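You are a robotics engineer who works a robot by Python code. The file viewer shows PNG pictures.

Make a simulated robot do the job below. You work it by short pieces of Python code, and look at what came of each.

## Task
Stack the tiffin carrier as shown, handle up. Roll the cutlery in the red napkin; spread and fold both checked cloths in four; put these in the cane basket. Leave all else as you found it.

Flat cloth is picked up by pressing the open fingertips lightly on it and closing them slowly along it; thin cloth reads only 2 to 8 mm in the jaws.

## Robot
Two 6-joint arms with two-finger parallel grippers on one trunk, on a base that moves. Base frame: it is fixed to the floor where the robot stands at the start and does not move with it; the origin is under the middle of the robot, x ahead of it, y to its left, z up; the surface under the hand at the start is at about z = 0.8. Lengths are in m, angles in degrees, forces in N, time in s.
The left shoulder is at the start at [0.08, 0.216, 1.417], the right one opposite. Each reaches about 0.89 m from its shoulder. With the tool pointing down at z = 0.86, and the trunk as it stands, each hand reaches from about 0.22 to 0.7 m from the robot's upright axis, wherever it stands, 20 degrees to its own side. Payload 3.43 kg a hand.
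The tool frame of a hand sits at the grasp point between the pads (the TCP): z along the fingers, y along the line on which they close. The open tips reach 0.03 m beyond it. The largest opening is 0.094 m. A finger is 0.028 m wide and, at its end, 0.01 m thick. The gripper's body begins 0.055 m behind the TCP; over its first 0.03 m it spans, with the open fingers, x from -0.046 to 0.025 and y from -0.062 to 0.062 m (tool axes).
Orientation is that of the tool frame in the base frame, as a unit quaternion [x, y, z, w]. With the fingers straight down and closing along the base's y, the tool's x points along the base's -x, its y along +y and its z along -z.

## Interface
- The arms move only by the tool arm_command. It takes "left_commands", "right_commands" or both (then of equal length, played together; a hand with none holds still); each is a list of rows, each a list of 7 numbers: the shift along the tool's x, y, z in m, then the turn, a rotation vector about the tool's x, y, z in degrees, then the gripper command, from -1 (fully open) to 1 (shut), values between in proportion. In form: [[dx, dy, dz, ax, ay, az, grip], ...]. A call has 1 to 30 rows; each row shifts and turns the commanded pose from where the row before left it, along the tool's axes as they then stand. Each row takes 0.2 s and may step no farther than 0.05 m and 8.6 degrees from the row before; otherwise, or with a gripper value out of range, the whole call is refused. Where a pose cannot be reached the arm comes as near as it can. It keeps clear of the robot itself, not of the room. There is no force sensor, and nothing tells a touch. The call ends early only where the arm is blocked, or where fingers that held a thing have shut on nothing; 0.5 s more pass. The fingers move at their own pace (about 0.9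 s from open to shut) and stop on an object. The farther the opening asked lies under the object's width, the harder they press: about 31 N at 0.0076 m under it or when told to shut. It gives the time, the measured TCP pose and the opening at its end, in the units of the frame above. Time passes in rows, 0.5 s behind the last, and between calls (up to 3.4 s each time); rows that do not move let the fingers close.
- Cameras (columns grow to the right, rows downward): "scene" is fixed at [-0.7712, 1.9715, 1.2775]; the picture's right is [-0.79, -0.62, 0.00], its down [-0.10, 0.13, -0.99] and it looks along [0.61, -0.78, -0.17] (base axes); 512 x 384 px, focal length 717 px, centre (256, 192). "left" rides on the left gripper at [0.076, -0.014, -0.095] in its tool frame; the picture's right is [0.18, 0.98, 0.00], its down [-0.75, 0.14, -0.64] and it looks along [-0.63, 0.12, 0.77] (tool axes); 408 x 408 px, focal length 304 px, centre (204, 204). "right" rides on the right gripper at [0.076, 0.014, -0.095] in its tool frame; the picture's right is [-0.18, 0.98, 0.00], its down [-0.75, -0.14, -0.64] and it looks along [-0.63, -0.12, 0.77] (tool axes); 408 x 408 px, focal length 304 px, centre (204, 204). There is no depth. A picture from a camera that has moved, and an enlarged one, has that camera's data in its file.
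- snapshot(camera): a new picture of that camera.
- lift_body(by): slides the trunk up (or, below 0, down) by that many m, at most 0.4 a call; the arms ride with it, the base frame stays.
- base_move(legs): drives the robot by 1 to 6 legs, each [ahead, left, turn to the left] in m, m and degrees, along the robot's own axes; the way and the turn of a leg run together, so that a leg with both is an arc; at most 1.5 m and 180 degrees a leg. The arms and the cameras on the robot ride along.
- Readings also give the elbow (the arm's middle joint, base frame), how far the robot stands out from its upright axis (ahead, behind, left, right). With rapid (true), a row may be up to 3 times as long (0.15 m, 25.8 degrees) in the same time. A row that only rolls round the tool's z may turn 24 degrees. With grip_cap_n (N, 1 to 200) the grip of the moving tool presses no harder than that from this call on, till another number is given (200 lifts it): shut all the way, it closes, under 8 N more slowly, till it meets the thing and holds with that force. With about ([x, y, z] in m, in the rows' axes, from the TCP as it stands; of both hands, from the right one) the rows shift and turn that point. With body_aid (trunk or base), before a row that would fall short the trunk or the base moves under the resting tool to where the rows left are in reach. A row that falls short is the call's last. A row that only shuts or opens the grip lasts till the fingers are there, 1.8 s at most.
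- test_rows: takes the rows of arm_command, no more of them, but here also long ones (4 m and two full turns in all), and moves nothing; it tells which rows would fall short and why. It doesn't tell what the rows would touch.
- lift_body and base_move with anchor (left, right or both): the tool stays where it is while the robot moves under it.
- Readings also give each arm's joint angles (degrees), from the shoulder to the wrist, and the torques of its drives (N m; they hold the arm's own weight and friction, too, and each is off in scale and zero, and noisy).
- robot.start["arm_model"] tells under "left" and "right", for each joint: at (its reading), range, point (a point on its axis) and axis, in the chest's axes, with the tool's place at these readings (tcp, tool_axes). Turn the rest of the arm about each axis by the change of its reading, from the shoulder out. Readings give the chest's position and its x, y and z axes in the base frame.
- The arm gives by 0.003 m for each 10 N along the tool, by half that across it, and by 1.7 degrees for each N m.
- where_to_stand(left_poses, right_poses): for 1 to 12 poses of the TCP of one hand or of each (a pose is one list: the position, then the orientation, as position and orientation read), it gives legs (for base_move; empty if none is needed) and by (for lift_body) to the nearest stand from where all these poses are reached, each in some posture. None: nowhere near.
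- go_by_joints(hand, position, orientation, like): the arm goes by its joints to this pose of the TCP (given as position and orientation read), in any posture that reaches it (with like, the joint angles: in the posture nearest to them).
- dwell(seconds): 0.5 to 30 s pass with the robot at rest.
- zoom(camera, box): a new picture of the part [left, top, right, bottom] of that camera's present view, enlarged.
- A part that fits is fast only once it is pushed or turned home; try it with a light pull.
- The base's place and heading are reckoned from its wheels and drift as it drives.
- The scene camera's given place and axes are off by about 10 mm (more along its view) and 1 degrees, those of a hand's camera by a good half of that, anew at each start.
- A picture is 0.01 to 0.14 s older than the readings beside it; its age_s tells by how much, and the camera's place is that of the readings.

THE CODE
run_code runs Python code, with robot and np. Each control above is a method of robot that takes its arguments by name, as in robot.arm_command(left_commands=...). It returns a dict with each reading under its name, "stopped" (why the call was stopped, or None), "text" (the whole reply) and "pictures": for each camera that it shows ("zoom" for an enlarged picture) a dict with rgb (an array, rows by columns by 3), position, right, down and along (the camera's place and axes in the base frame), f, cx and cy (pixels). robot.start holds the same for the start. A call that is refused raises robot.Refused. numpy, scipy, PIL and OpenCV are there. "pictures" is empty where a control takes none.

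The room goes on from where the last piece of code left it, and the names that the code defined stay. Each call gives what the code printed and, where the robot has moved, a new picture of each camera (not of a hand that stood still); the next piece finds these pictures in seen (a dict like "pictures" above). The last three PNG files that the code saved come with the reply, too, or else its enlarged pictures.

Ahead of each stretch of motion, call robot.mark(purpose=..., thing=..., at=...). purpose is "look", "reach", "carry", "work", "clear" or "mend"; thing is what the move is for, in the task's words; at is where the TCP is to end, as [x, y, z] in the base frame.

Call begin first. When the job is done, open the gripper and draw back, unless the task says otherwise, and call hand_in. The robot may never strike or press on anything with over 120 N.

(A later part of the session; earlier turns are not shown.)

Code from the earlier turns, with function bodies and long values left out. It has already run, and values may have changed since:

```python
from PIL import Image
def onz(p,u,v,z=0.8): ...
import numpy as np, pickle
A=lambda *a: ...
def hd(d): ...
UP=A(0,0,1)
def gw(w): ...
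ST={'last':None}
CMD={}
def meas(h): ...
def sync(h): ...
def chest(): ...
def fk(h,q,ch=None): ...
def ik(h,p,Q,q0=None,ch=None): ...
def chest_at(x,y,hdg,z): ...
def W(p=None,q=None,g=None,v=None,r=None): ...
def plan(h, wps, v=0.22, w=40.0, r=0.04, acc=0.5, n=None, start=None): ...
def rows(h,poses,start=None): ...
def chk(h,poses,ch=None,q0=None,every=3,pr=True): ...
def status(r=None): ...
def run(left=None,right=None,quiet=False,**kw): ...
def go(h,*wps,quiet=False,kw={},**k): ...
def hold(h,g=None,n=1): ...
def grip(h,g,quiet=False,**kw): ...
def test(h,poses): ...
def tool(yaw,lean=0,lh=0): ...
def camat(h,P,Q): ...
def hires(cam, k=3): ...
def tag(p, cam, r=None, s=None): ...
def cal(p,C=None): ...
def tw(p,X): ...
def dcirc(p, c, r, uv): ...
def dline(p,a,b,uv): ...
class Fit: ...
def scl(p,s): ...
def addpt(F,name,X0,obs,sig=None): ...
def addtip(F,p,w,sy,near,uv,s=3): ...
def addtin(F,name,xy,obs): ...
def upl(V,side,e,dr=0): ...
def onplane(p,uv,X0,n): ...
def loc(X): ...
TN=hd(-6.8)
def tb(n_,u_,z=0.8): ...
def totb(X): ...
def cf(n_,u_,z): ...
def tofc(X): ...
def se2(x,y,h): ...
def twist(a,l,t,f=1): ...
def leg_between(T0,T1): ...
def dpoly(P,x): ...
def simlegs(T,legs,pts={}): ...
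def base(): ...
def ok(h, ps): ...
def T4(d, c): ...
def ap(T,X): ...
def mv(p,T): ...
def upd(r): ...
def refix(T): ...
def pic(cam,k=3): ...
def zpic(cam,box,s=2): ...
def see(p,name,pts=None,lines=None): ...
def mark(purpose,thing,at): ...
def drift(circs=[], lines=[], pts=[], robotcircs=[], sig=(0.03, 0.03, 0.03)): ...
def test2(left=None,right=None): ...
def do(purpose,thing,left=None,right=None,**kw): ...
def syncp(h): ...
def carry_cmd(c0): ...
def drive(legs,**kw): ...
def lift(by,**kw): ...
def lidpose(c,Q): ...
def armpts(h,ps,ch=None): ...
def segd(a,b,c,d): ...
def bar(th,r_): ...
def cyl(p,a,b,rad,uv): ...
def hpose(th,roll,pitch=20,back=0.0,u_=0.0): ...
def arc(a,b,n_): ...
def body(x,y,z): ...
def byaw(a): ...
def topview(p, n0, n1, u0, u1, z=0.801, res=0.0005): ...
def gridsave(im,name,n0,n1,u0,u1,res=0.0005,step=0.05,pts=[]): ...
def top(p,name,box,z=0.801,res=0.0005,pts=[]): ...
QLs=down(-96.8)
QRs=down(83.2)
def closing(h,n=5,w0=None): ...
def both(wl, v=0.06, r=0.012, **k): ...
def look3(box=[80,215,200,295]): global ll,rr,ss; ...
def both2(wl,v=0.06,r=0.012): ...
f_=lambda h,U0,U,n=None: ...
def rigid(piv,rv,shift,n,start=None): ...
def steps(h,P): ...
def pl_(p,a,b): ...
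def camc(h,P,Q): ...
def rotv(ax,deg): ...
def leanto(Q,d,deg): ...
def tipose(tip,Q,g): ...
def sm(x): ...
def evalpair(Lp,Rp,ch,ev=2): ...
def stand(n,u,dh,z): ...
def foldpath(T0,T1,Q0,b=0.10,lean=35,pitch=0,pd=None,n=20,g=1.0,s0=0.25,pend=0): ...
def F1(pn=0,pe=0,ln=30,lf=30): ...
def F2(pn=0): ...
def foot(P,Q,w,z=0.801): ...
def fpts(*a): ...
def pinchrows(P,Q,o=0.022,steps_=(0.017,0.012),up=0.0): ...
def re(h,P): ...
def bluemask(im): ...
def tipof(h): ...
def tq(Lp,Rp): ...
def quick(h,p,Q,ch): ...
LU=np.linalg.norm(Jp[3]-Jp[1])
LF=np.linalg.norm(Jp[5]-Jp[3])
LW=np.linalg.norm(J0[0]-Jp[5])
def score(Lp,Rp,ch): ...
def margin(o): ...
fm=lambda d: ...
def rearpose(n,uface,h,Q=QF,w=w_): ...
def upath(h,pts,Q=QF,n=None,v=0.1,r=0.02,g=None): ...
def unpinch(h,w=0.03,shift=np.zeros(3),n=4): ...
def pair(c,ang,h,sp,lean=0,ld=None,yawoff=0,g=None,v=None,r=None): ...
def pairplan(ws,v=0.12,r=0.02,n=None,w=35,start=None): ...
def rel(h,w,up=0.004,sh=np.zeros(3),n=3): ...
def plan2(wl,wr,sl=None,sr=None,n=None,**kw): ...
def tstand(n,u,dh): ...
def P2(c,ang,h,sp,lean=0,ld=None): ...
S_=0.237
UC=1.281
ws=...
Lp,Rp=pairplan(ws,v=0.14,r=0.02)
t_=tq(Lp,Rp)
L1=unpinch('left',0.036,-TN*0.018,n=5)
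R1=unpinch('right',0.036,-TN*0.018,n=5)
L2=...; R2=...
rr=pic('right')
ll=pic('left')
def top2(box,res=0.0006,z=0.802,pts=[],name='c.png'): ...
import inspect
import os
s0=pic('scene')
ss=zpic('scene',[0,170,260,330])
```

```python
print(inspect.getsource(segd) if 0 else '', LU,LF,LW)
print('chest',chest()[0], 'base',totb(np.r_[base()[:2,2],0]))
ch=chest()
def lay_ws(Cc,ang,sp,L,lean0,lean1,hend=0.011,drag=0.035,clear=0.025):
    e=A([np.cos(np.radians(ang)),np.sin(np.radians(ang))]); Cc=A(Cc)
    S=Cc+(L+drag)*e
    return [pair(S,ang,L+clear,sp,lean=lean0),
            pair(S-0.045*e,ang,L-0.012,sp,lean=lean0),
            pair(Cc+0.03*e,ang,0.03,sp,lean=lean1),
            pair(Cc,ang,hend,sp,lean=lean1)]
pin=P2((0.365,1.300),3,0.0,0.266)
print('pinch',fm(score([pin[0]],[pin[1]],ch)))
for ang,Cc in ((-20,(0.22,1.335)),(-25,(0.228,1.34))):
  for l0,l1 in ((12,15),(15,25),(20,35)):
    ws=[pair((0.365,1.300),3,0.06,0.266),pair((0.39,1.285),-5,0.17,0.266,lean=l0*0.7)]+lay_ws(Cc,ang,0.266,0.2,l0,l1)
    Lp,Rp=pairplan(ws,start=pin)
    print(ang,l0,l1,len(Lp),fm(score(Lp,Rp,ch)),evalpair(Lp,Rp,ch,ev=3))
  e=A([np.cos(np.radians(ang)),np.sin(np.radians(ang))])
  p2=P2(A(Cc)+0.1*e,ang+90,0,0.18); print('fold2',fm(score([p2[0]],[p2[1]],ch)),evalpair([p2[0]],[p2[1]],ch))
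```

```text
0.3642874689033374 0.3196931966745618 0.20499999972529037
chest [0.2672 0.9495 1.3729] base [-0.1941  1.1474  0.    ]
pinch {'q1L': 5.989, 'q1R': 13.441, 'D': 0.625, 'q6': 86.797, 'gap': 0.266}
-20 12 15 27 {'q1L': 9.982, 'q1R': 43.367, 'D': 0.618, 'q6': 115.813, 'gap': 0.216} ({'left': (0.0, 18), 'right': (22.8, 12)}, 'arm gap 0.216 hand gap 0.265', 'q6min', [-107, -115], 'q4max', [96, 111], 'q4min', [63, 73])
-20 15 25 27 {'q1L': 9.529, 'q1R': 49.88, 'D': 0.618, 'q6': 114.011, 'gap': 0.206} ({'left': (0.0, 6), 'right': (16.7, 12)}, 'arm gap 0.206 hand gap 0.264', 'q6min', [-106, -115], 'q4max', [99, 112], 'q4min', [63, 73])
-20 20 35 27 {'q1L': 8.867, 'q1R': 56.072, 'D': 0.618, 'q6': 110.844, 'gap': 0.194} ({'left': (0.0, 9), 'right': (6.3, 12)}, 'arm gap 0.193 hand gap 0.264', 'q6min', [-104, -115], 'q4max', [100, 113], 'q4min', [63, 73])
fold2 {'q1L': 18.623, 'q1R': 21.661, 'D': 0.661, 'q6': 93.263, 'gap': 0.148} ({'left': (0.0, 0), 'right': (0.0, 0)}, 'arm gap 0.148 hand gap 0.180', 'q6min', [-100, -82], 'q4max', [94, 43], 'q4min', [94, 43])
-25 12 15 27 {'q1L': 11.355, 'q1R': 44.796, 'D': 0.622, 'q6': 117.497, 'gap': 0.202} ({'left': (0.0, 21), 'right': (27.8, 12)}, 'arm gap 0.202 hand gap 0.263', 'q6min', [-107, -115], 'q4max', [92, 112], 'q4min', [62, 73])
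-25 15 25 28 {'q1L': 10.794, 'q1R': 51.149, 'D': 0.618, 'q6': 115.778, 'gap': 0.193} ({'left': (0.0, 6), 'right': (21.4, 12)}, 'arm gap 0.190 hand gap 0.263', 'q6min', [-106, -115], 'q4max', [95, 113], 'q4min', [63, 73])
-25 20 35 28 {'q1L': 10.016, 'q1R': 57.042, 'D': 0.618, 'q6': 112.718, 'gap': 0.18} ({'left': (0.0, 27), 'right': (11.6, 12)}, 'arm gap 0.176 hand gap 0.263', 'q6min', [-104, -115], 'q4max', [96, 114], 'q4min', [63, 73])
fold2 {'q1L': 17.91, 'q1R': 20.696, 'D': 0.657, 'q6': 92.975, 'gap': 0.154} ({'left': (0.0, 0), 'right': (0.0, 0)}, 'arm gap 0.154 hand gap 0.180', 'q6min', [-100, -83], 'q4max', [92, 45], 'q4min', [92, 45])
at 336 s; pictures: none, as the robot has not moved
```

```python
ang,Cc=-20,(0.222,1.335)
for l0,l1 in ((24,28),(27,30)):
    ws=[pair((0.365,1.300),3,0.06,0.266,lean=4),pair((0.40,1.285),-5,0.165,0.266,lean=l0*0.75)]+lay_ws(Cc,ang,0.266,0.2,l0,l1)
    Lp,Rp=pairplan(ws,start=pin)
    print(ang,l0,l1,len(Lp),fm(score(Lp,Rp,ch)),evalpair(Lp,Rp,ch,ev=1))
# descent
ws=[pair((0.365,1.300),3,0.03,0.266,g=gw(0.044)),pair((0.365,1.300),3,0.006,0.266,g=gw(0.044),v=0.06)]
Lp,Rp=pairplan(ws,v=0.15)
print(len(Lp),tq(Lp,Rp),[totb(P[-1][0]) for P in (Lp,Rp)],CMD['left'][2],gw(0.044))
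print(ST['last'].keys())
```

```text
-20 24 28 26 {'q1L': 8.292, 'q1R': 51.475, 'D': 0.615, 'q6': 107.958, 'gap': 0.206} ({'left': (0.0, 7), 'right': (0.0, 8)}, 'arm gap 0.202 hand gap 0.264', 'q6min', [-100, -114], 'q4max', [99, 114], 'q4min', [65, 74])
-20 27 30 26 {'q1L': 7.848, 'q1R': 52.722, 'D': 0.615, 'q6': 105.703, 'gap': 0.204} ({'left': (0.0, 12), 'right': (0.0, 25)}, 'arm gap 0.200 hand gap 0.264', 'q6min', [-99, -112], 'q4max', [99, 114], 'q4min', [65, 74])
7 (True, '') [array([0.358 , 1.4328, 0.836 ]), array([0.372 , 1.1672, 0.836 ])] 0.06382978723404265 0.06382978723404265
dict_keys(['stopped', 'text', 't', 'left_position', 'left_orientation', 'left_gripper_width', 'left_joint angles', 'left_joint torques', 'left_elbow', 'right_position', 'right_orientation', 'right_gripper_width', 'right_joint angles', 'right_joint torques', 'right_elbow', "left joints allow a turn about the tool's z of", "right joints allow a turn about the tool's z of", 'trunk travel left (down, up)', 'robot x, y, heading', 'stands out', 'chest position', 'chest axes', 'pictures'])
at 336 s; pictures: scene
```

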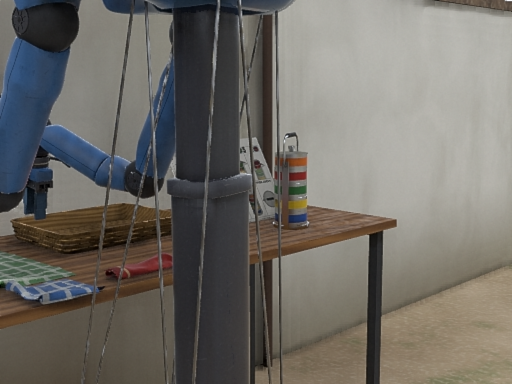

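```python
ws=[pair((0.365,1.300),3,0.035,0.266,g=gw(0.044)),pair((0.365,1.300),3,0.009,0.266,g=gw(0.044),v=0.07)]
Lp,Rp=pairplan(ws,v=0.16)
o=do('reach','green checked cloth',left=Lp,right=Rp)
look3([0,230,120,320])
pts=fpts(CMD['left'][0],CMD['left'][1],0.044)+fpts(CMD['right'][0],CMD['right'][1],0.044)
top2((0.2,0.52,1.1,1.5),res=0.0007,pts=pts,name='d.png')
```

```text
t=338.5 stopped=None base=[0.2696, 0.9492, 5.42] chest z=1.373
 left p=[0.8504 1.1661 0.8378] w=0.0442 off(mm)=[-1.2 -1.1 -1.2] rot 0.3 q=[-6.1, 28.4, 0.0, 63.1, -0.1, -91.3, -93.2] tq=[0.3, 16.3, -0.2, 7.61, 0.1, 0.18, 0.05]
 right p=[0.833  0.9008 0.8385] w=0.0445 off(mm)=[-1.  -1.  -0.5] rot 0.2 q=[-13.4, 22.3, 0.0, 73.0, -0.1, -95.1, -67.5] tq=[-0.52, 15.72, -0.39, 7.02, -0.09, 0.15, -0.01]
at 339 s; pictures: scene, right, left, t1.png, t2.png, d.png
```

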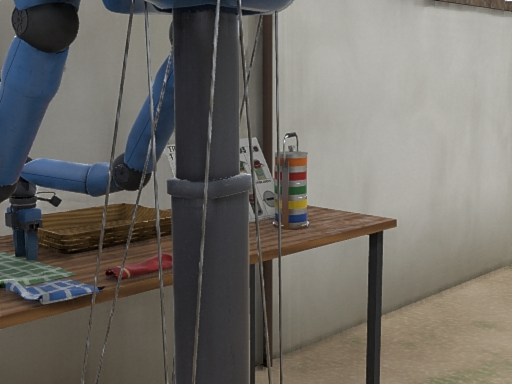

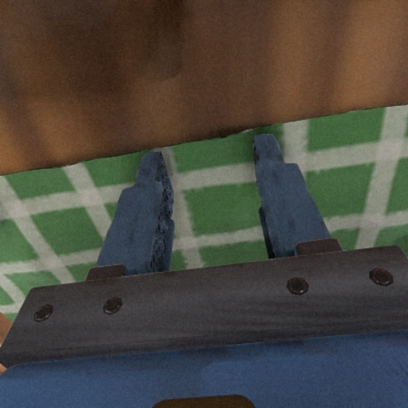

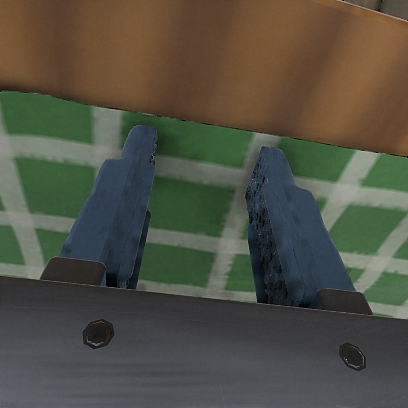

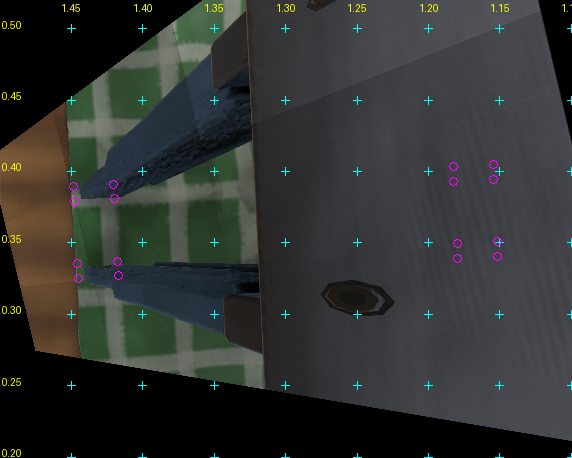

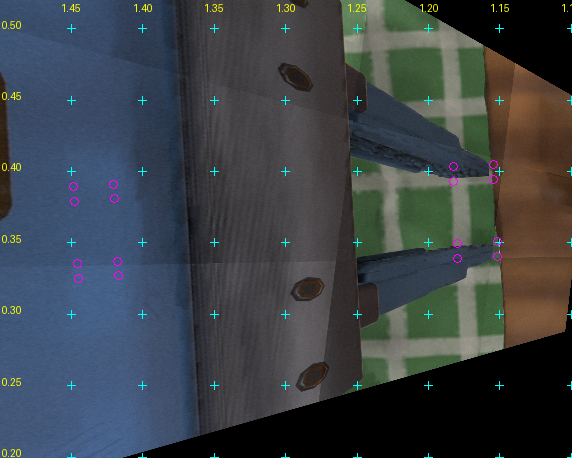

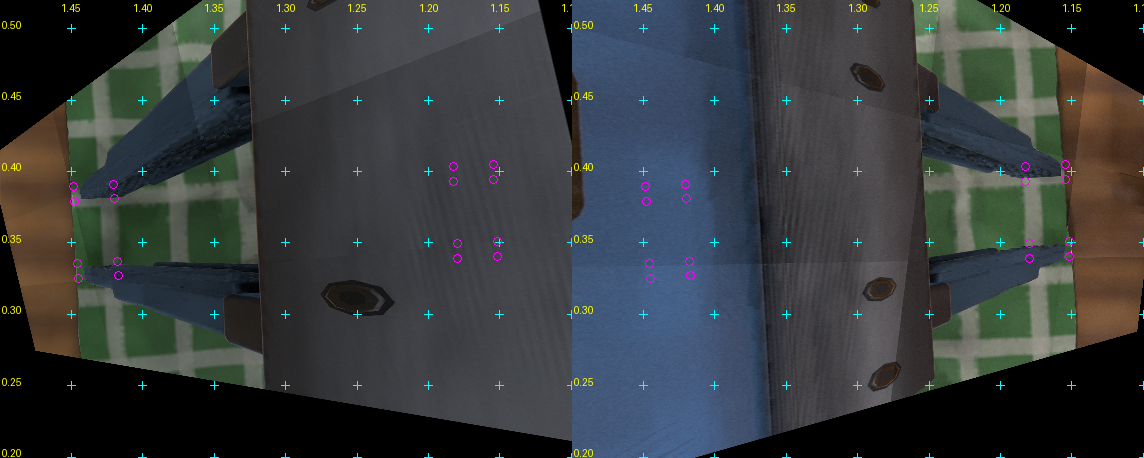

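```python
ws=[pair((0.364,1.300),3,0.0,0.264,g=gw(0.044))]
Lp,Rp=pairplan(ws,v=0.03,n=2)
o=do('reach','green checked cloth',left=Lp,right=Rp)
o=do('work','green checked cloth',left=hold('left',1.0,2),right=hold('right',1.0,2),grip_cap_n=7)
look3([0,230,120,320])
```

```text
t=339.4 stopped=None base=[0.2697, 0.9492, 5.42] chest z=1.373
 left p=[0.8498 1.1657 0.8317] w=0.0442 off(mm)=[-0.8 -0.6  1.7] rot 0.2 q=[-6.2, 28.5, 0.0, 61.6, -0.1, -90.0, -93.1] tq=[-0.13, 14.67, -0.25, 5.94, 0.16, 0.27, 0.03]
 right p=[0.8319 0.9018 0.8315] w=0.0442 off(mm)=[-1.2 -1.1  1.5] rot 0.3 q=[-13.5, 22.3, 0.0, 71.5, -0.1, -93.7, -67.3] tq=[-0.4, 15.05, -1.32, 5.62, 0.09, 0.15, -0.11]
t=343.3 stopped=None base=[0.2696, 0.9492, 5.42] chest z=1.373
 left p=[0.8506 1.1651 0.8317] w=0.0027 off(mm)=[ 0.  -1.2  1.7] rot 0.3 q=[-6.2, 28.7, 0.0, 61.4, -0.1, -89.9, -93.0] tq=[-0.05, 14.06, -0.1, 6.16, 0.17, 0.22, 0.05]
 right p=[0.8325 0.9024 0.8315] w=0.0027 off(mm)=[-0.6 -0.5  1.5] rot 0.3 q=[-13.6, 22.5, 0.0, 71.2, -0.3, -93.8, -67.3] tq=[-0.26, 13.7, -0.81, 6.73, 0.01, 0.12, -0.05]
at 343 s; pictures: scene, right, left, a.png, b.png, c.png
```

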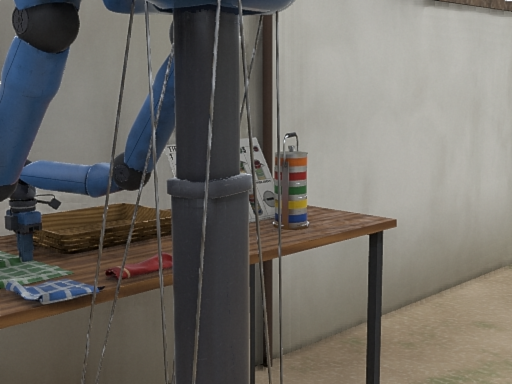

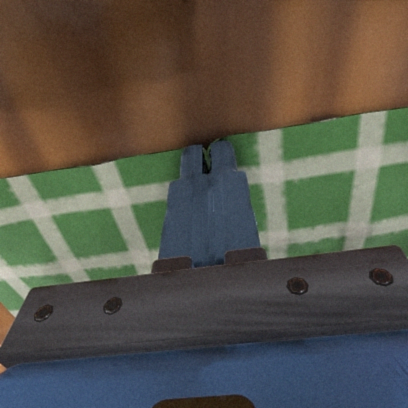

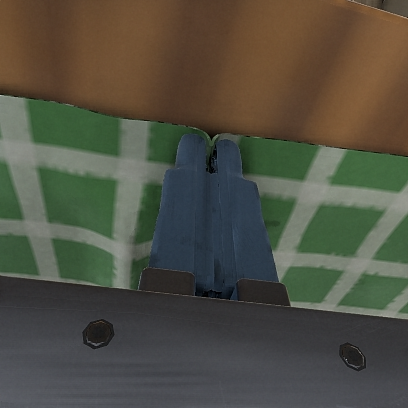

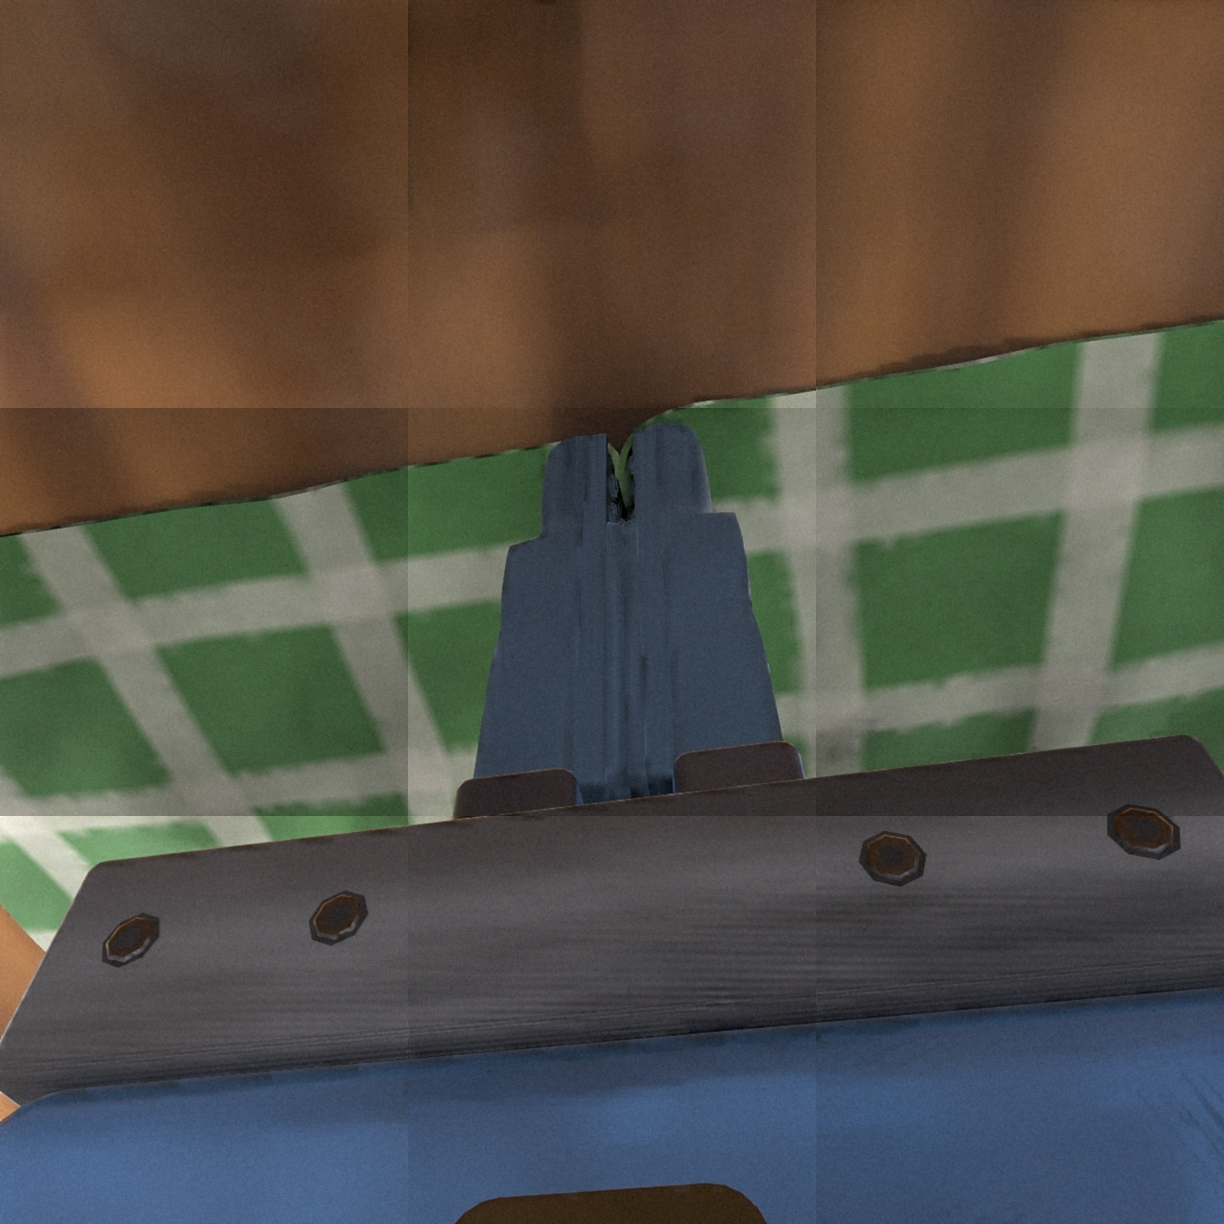

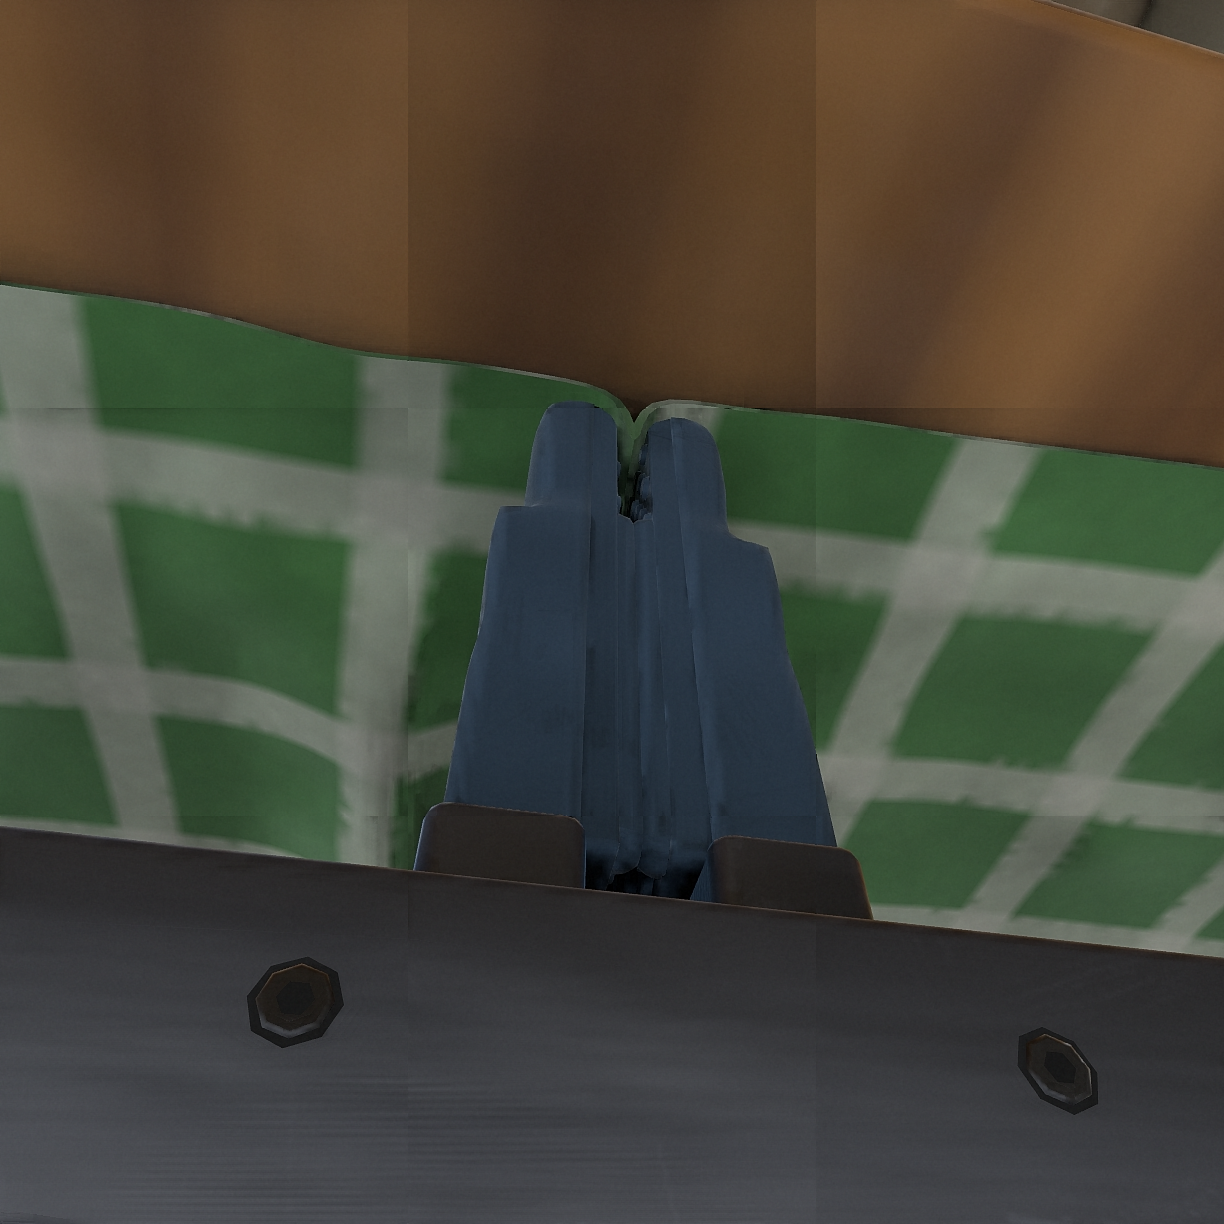

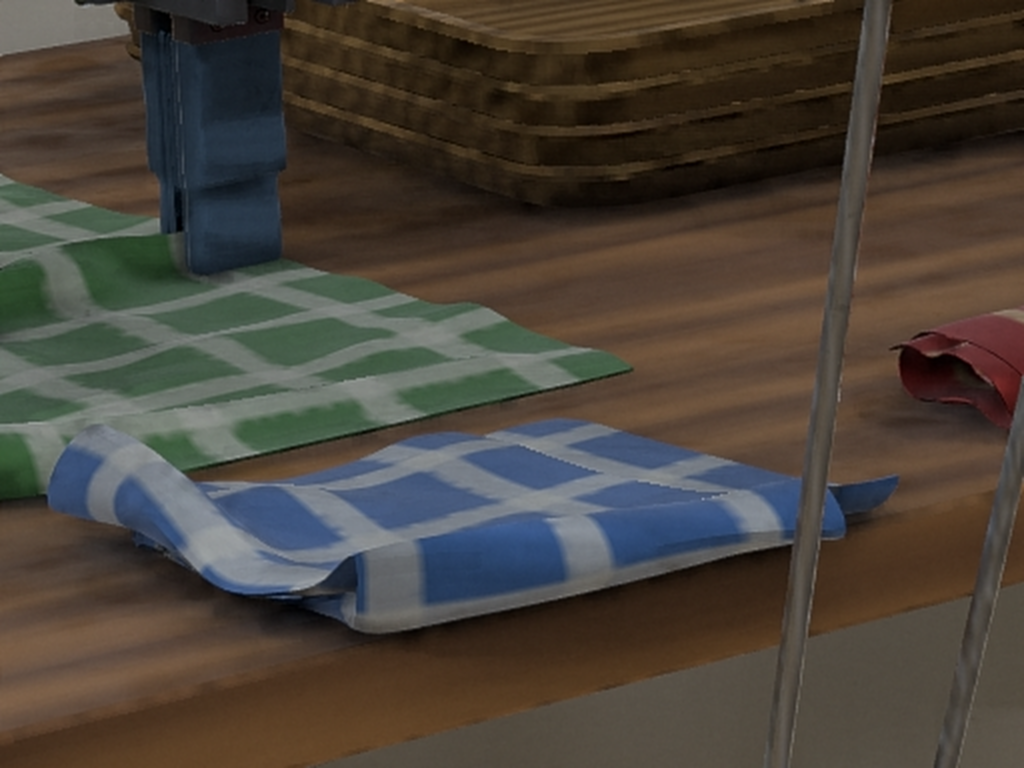

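```python
ang,Cc,sp=-20,(0.222,1.335),0.264
LW_=lay_ws(Cc,ang,sp,0.2,26,30)
ws=[pair((0.366,1.300),3,0.06,sp,lean=4),pair((0.40,1.285),-5,0.165,sp,lean=20),LW_[0]]
Lp,Rp=pairplan(ws,v=0.14)
print(len(Lp),tq(Lp,Rp),steps('left',Lp),steps('right',Rp))
o=do('work','green checked cloth',left=Lp,right=Rp,grip_cap_n=20)
look3([0,150,160,310])
```

```text
11 (True, '') (np.float64(0.02781400957105878), np.float64(4.424956068122984)) (np.float64(0.027055547084500794), np.float64(4.41198803438081))
t=346.0 stopped=None base=[0.2696, 0.9492, 5.42] chest z=1.373
 left p=[0.9621 1.1029 1.0522] w=0.0027 off(mm)=[-0.4 -1.1  0.2] rot 0.2 q=[-8.3, 39.6, 0.0, 78.9, 10.5, -94.6, -110.9] tq=[0.32, 18.61, -0.3, 7.66, 0.29, 0.71, 0.08]
 right p=[0.8427 0.8673 1.0517] w=0.0027 off(mm)=[-0.8 -1.  -0.3] rot 0.3 q=[-17.2, 21.6, 0.0, 110.7, -21.0, -113.2, -52.4] tq=[-0.53, 15.0, -0.73, 6.71, -0.38, 0.63, -0.12]
at 347 s; pictures: scene, right, left, a.png, b.png, c.png
```

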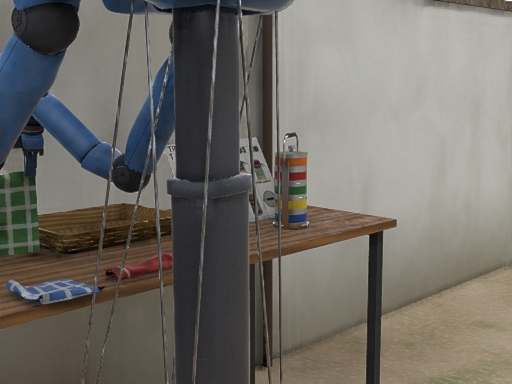

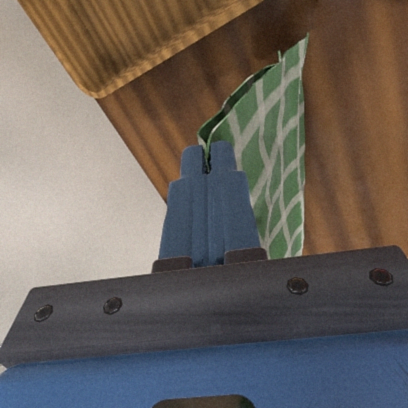

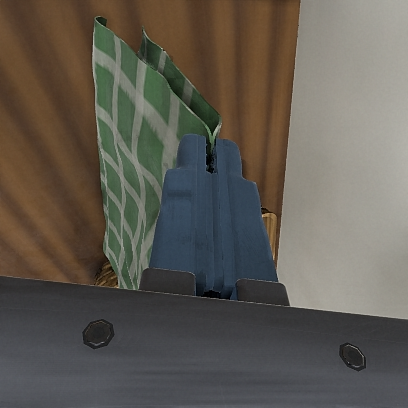

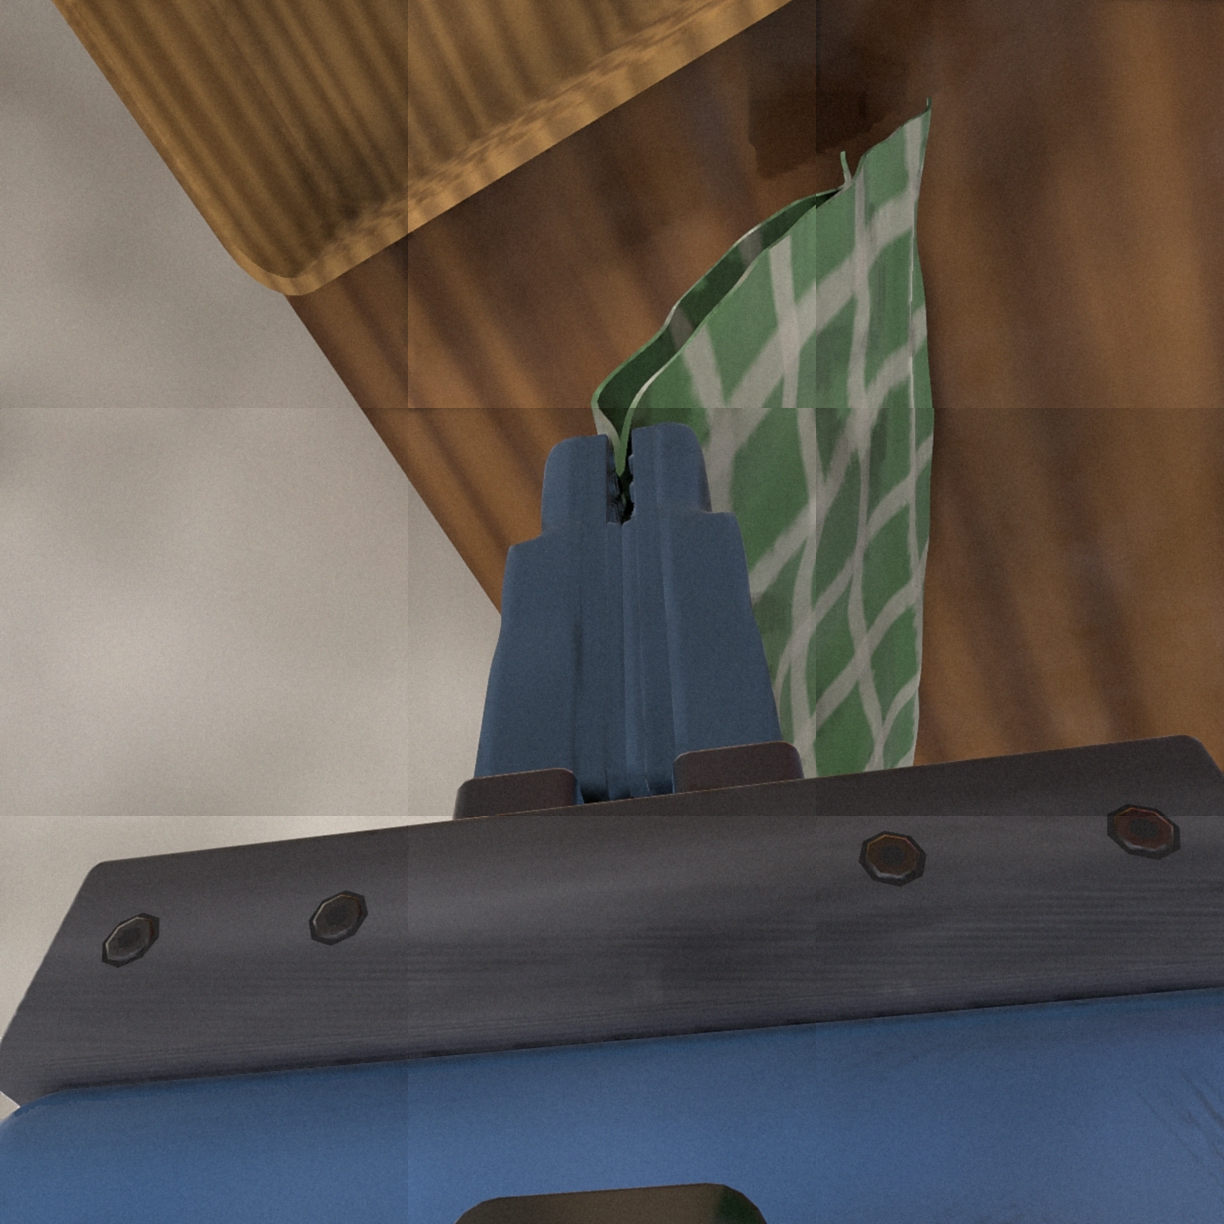

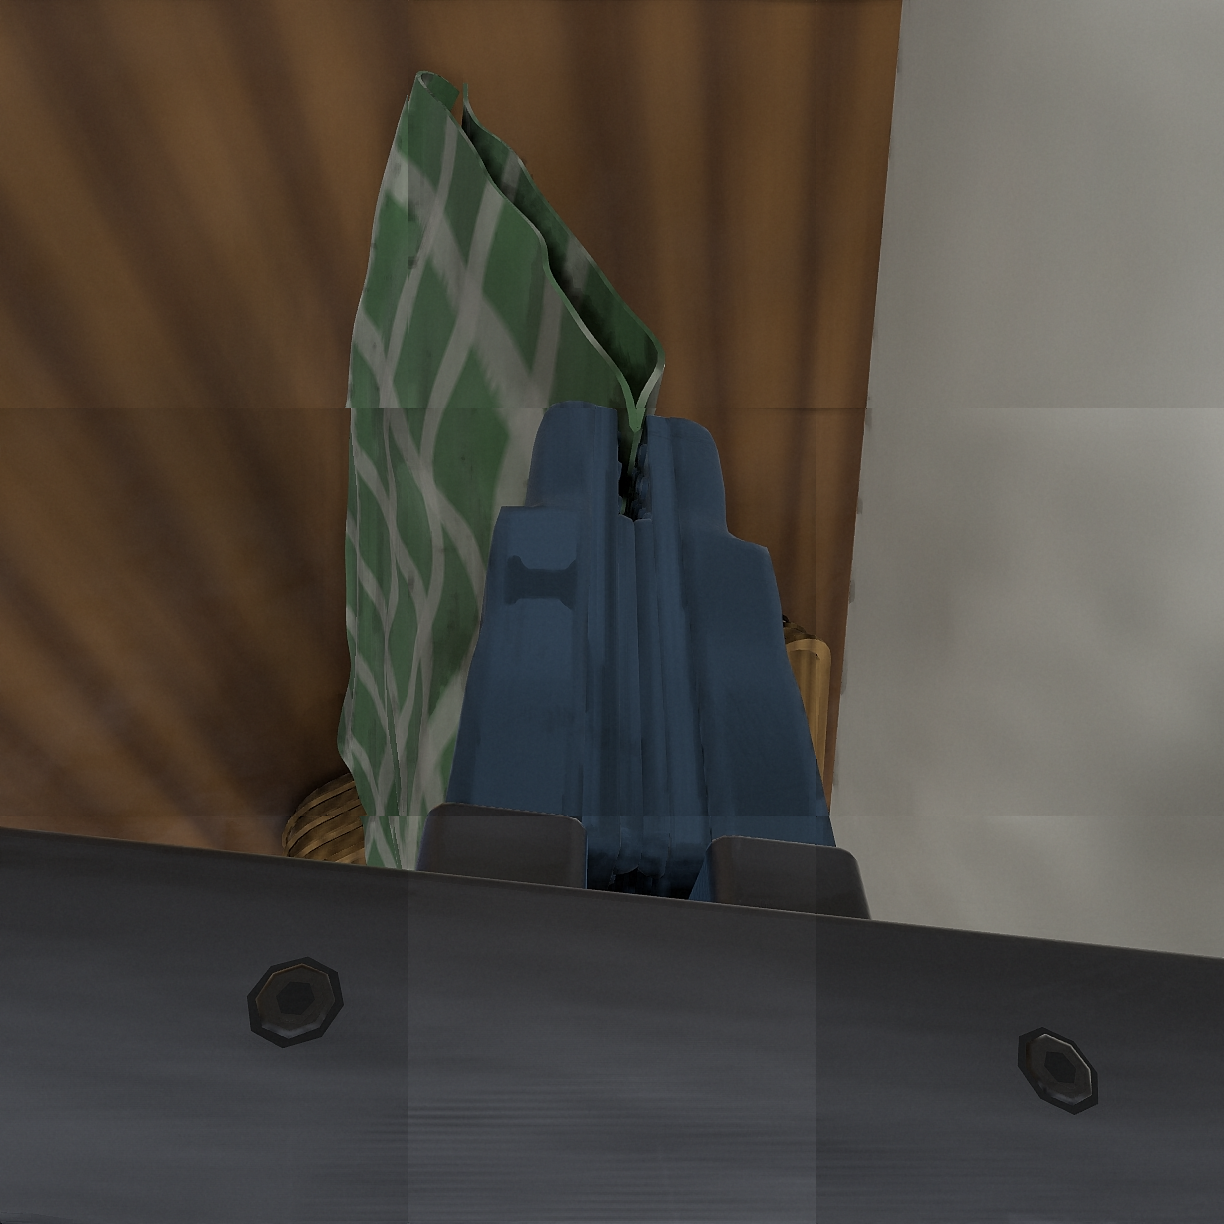

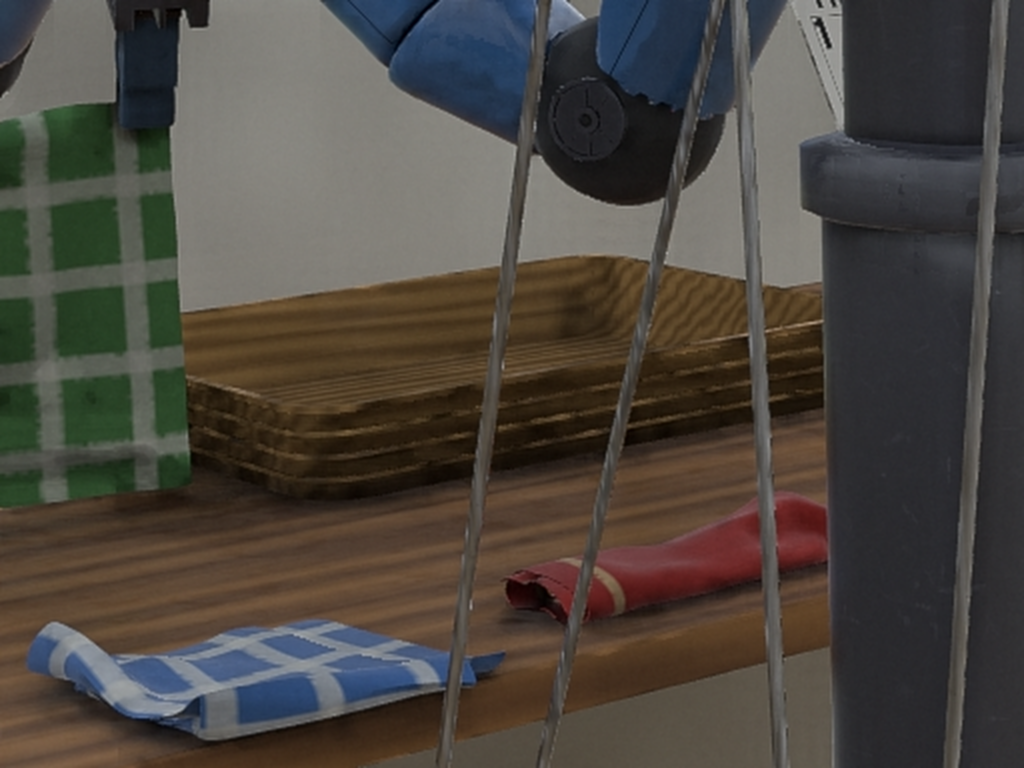

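```python
Lp,Rp=pairplan(LW_[1:],v=0.11)
print(len(Lp),tq(Lp,Rp),steps('left',Lp),steps('right',Rp))
o=do('work','green checked cloth',left=Lp,right=Rp,grip_cap_n=20)
look3([0,200,130,320])
```

```text
16 (True, '') (np.float64(0.02116838867175184), np.float64(0.3732225605965912)) (np.float64(0.02116838867175184), np.float64(0.3732225605965912))
t=353.3 stopped=None base=[0.2697, 0.9492, 5.42] chest z=1.373
 left p=[0.7505 1.21   0.8369] w=0.0027 off(mm)=[-0.6 -0.8 -0.1] rot 0.2 q=[8.8, -2.2, 0.0, 99.8, 19.9, -75.0, -132.2] tq=[0.23, 7.75, -0.19, 7.72, 0.62, 0.69, 0.01]
 right p=[0.631  0.974  0.8368] w=0.0027 off(mm)=[-1.1 -1.1 -0.2] rot 0.3 q=[-52.7, -4.7, 0.0, 102.4, -29.8, -94.3, -8.5] tq=[-0.07, 8.05, -0.78, 7.71, -0.67, 0.24, -0.02]
at 353 s; pictures: scene, right, left, a.png, b.png, c.png
```

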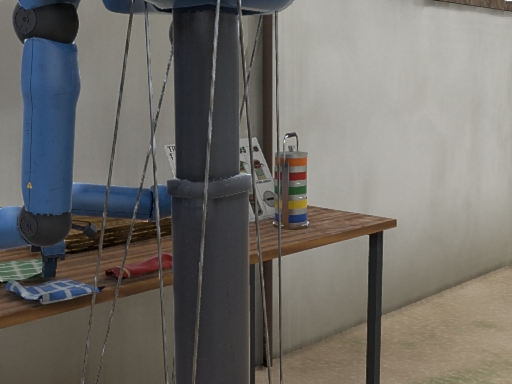

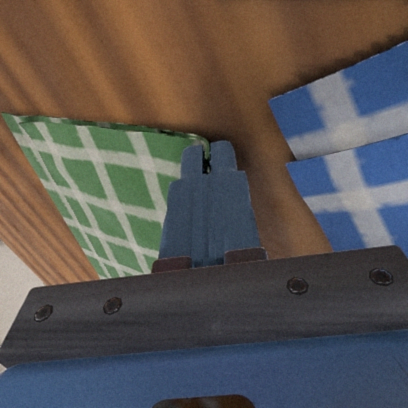

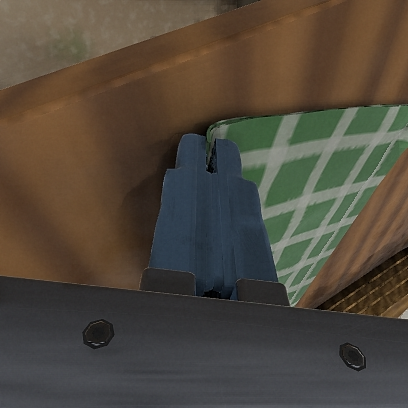

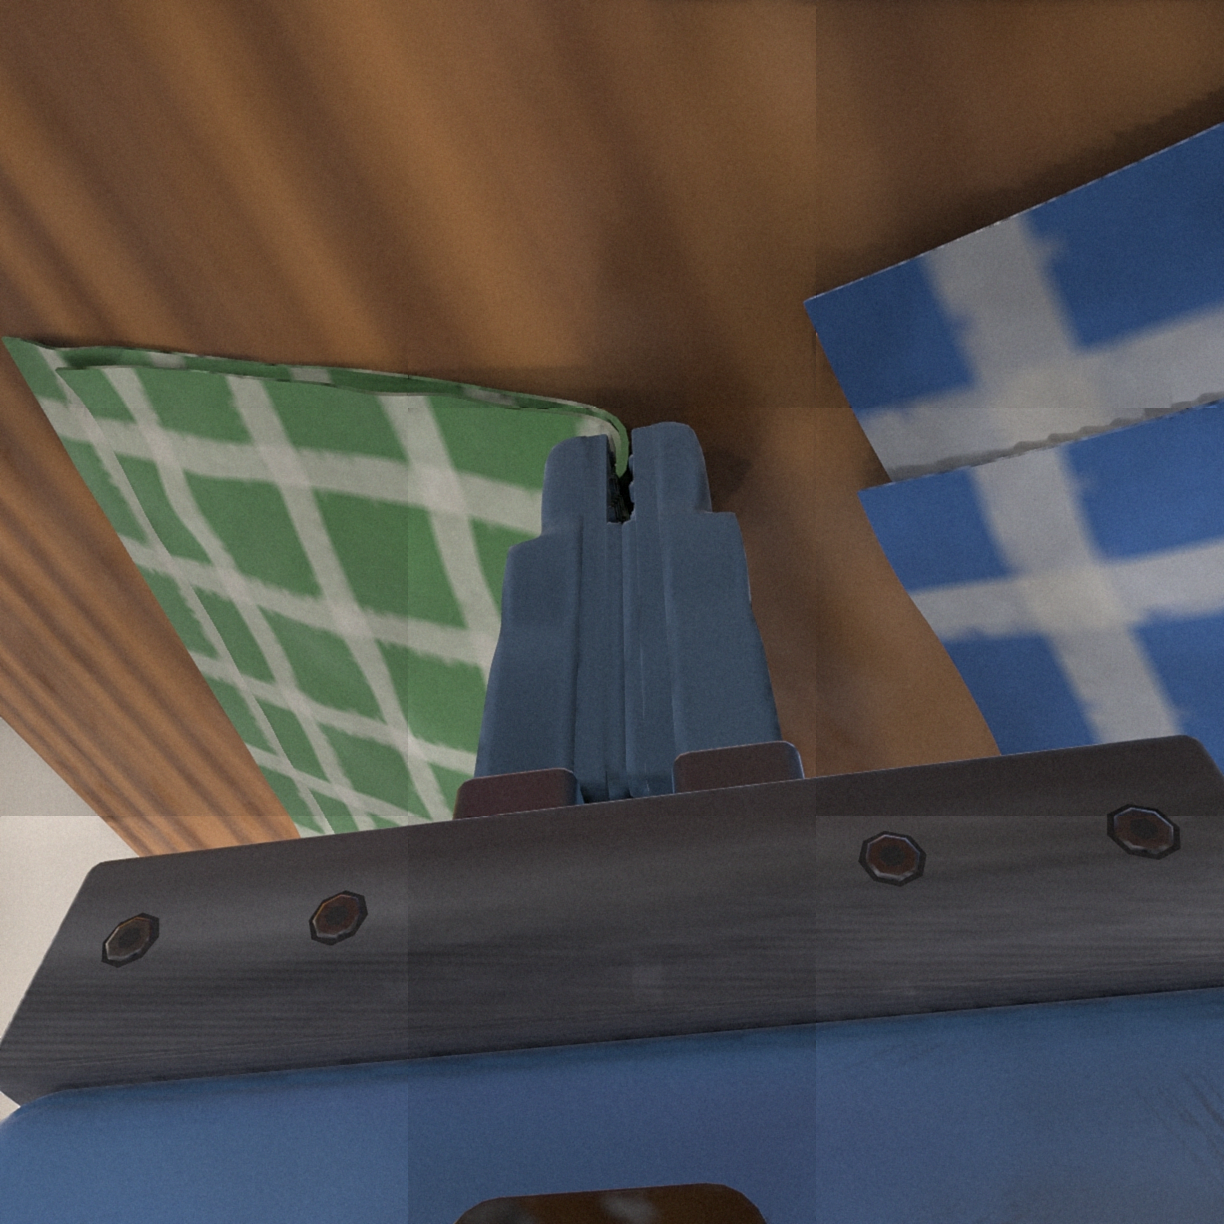

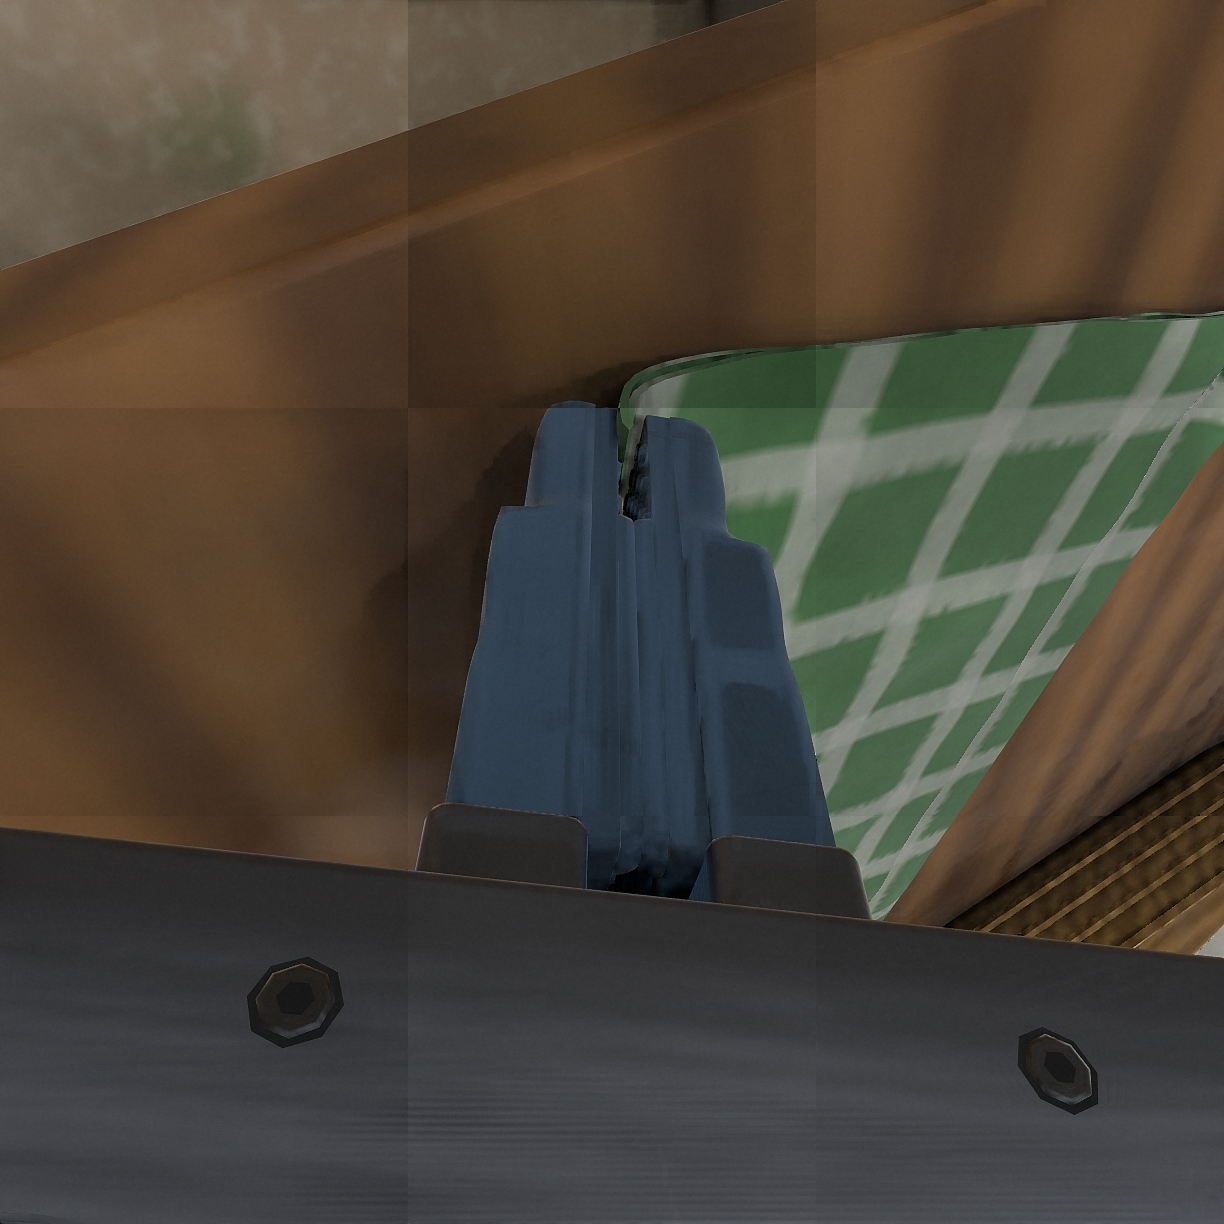

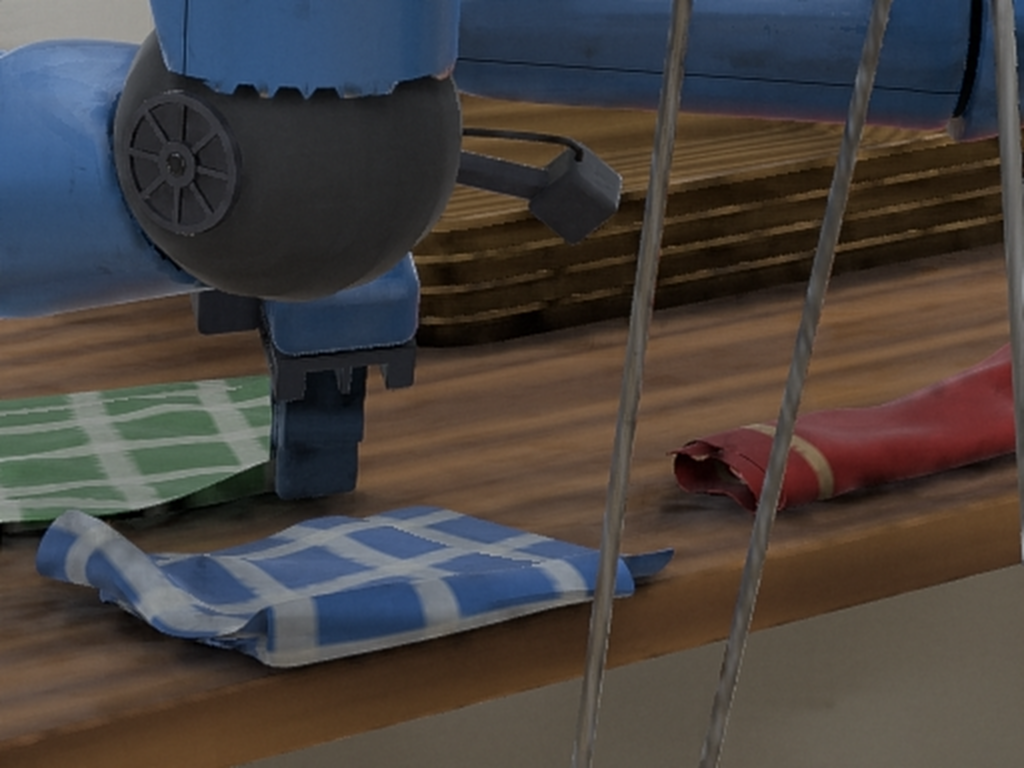

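```python
top2((0.1,0.56,1.08,1.52),res=0.0008,z=0.803,name='d.png')
for nm,p,u,v in (('low R',rr,3,337),('top R',rr,56,369),('low R2',rr,297,836),('top R2',rr,335,830),('low L',ll,1223,449),('top L',ll,1223,372),('low L2',ll,886,918),('top L2',ll,868,912)):
    print(nm,totb(onz(cal(p),u,v,0.802)))
print(rr['rgb'].shape)
```

```text
low R [0.3606 1.1273 0.802 ]
top R [0.3466 1.141  0.802 ]
low R2 [0.4451 1.3367 0.802 ]
top R2 [0.4068 1.3286 0.802 ]
low L [0.4632 1.3608 0.802 ]
top L [0.4438 1.3959 0.802 ]
low L2 [0.3705 1.1382 0.802 ]
top L2 [0.3575 1.162  0.802 ]
(1224, 1224, 3)
at 353 s; pictures: t1.png, t2.png, d.png
```

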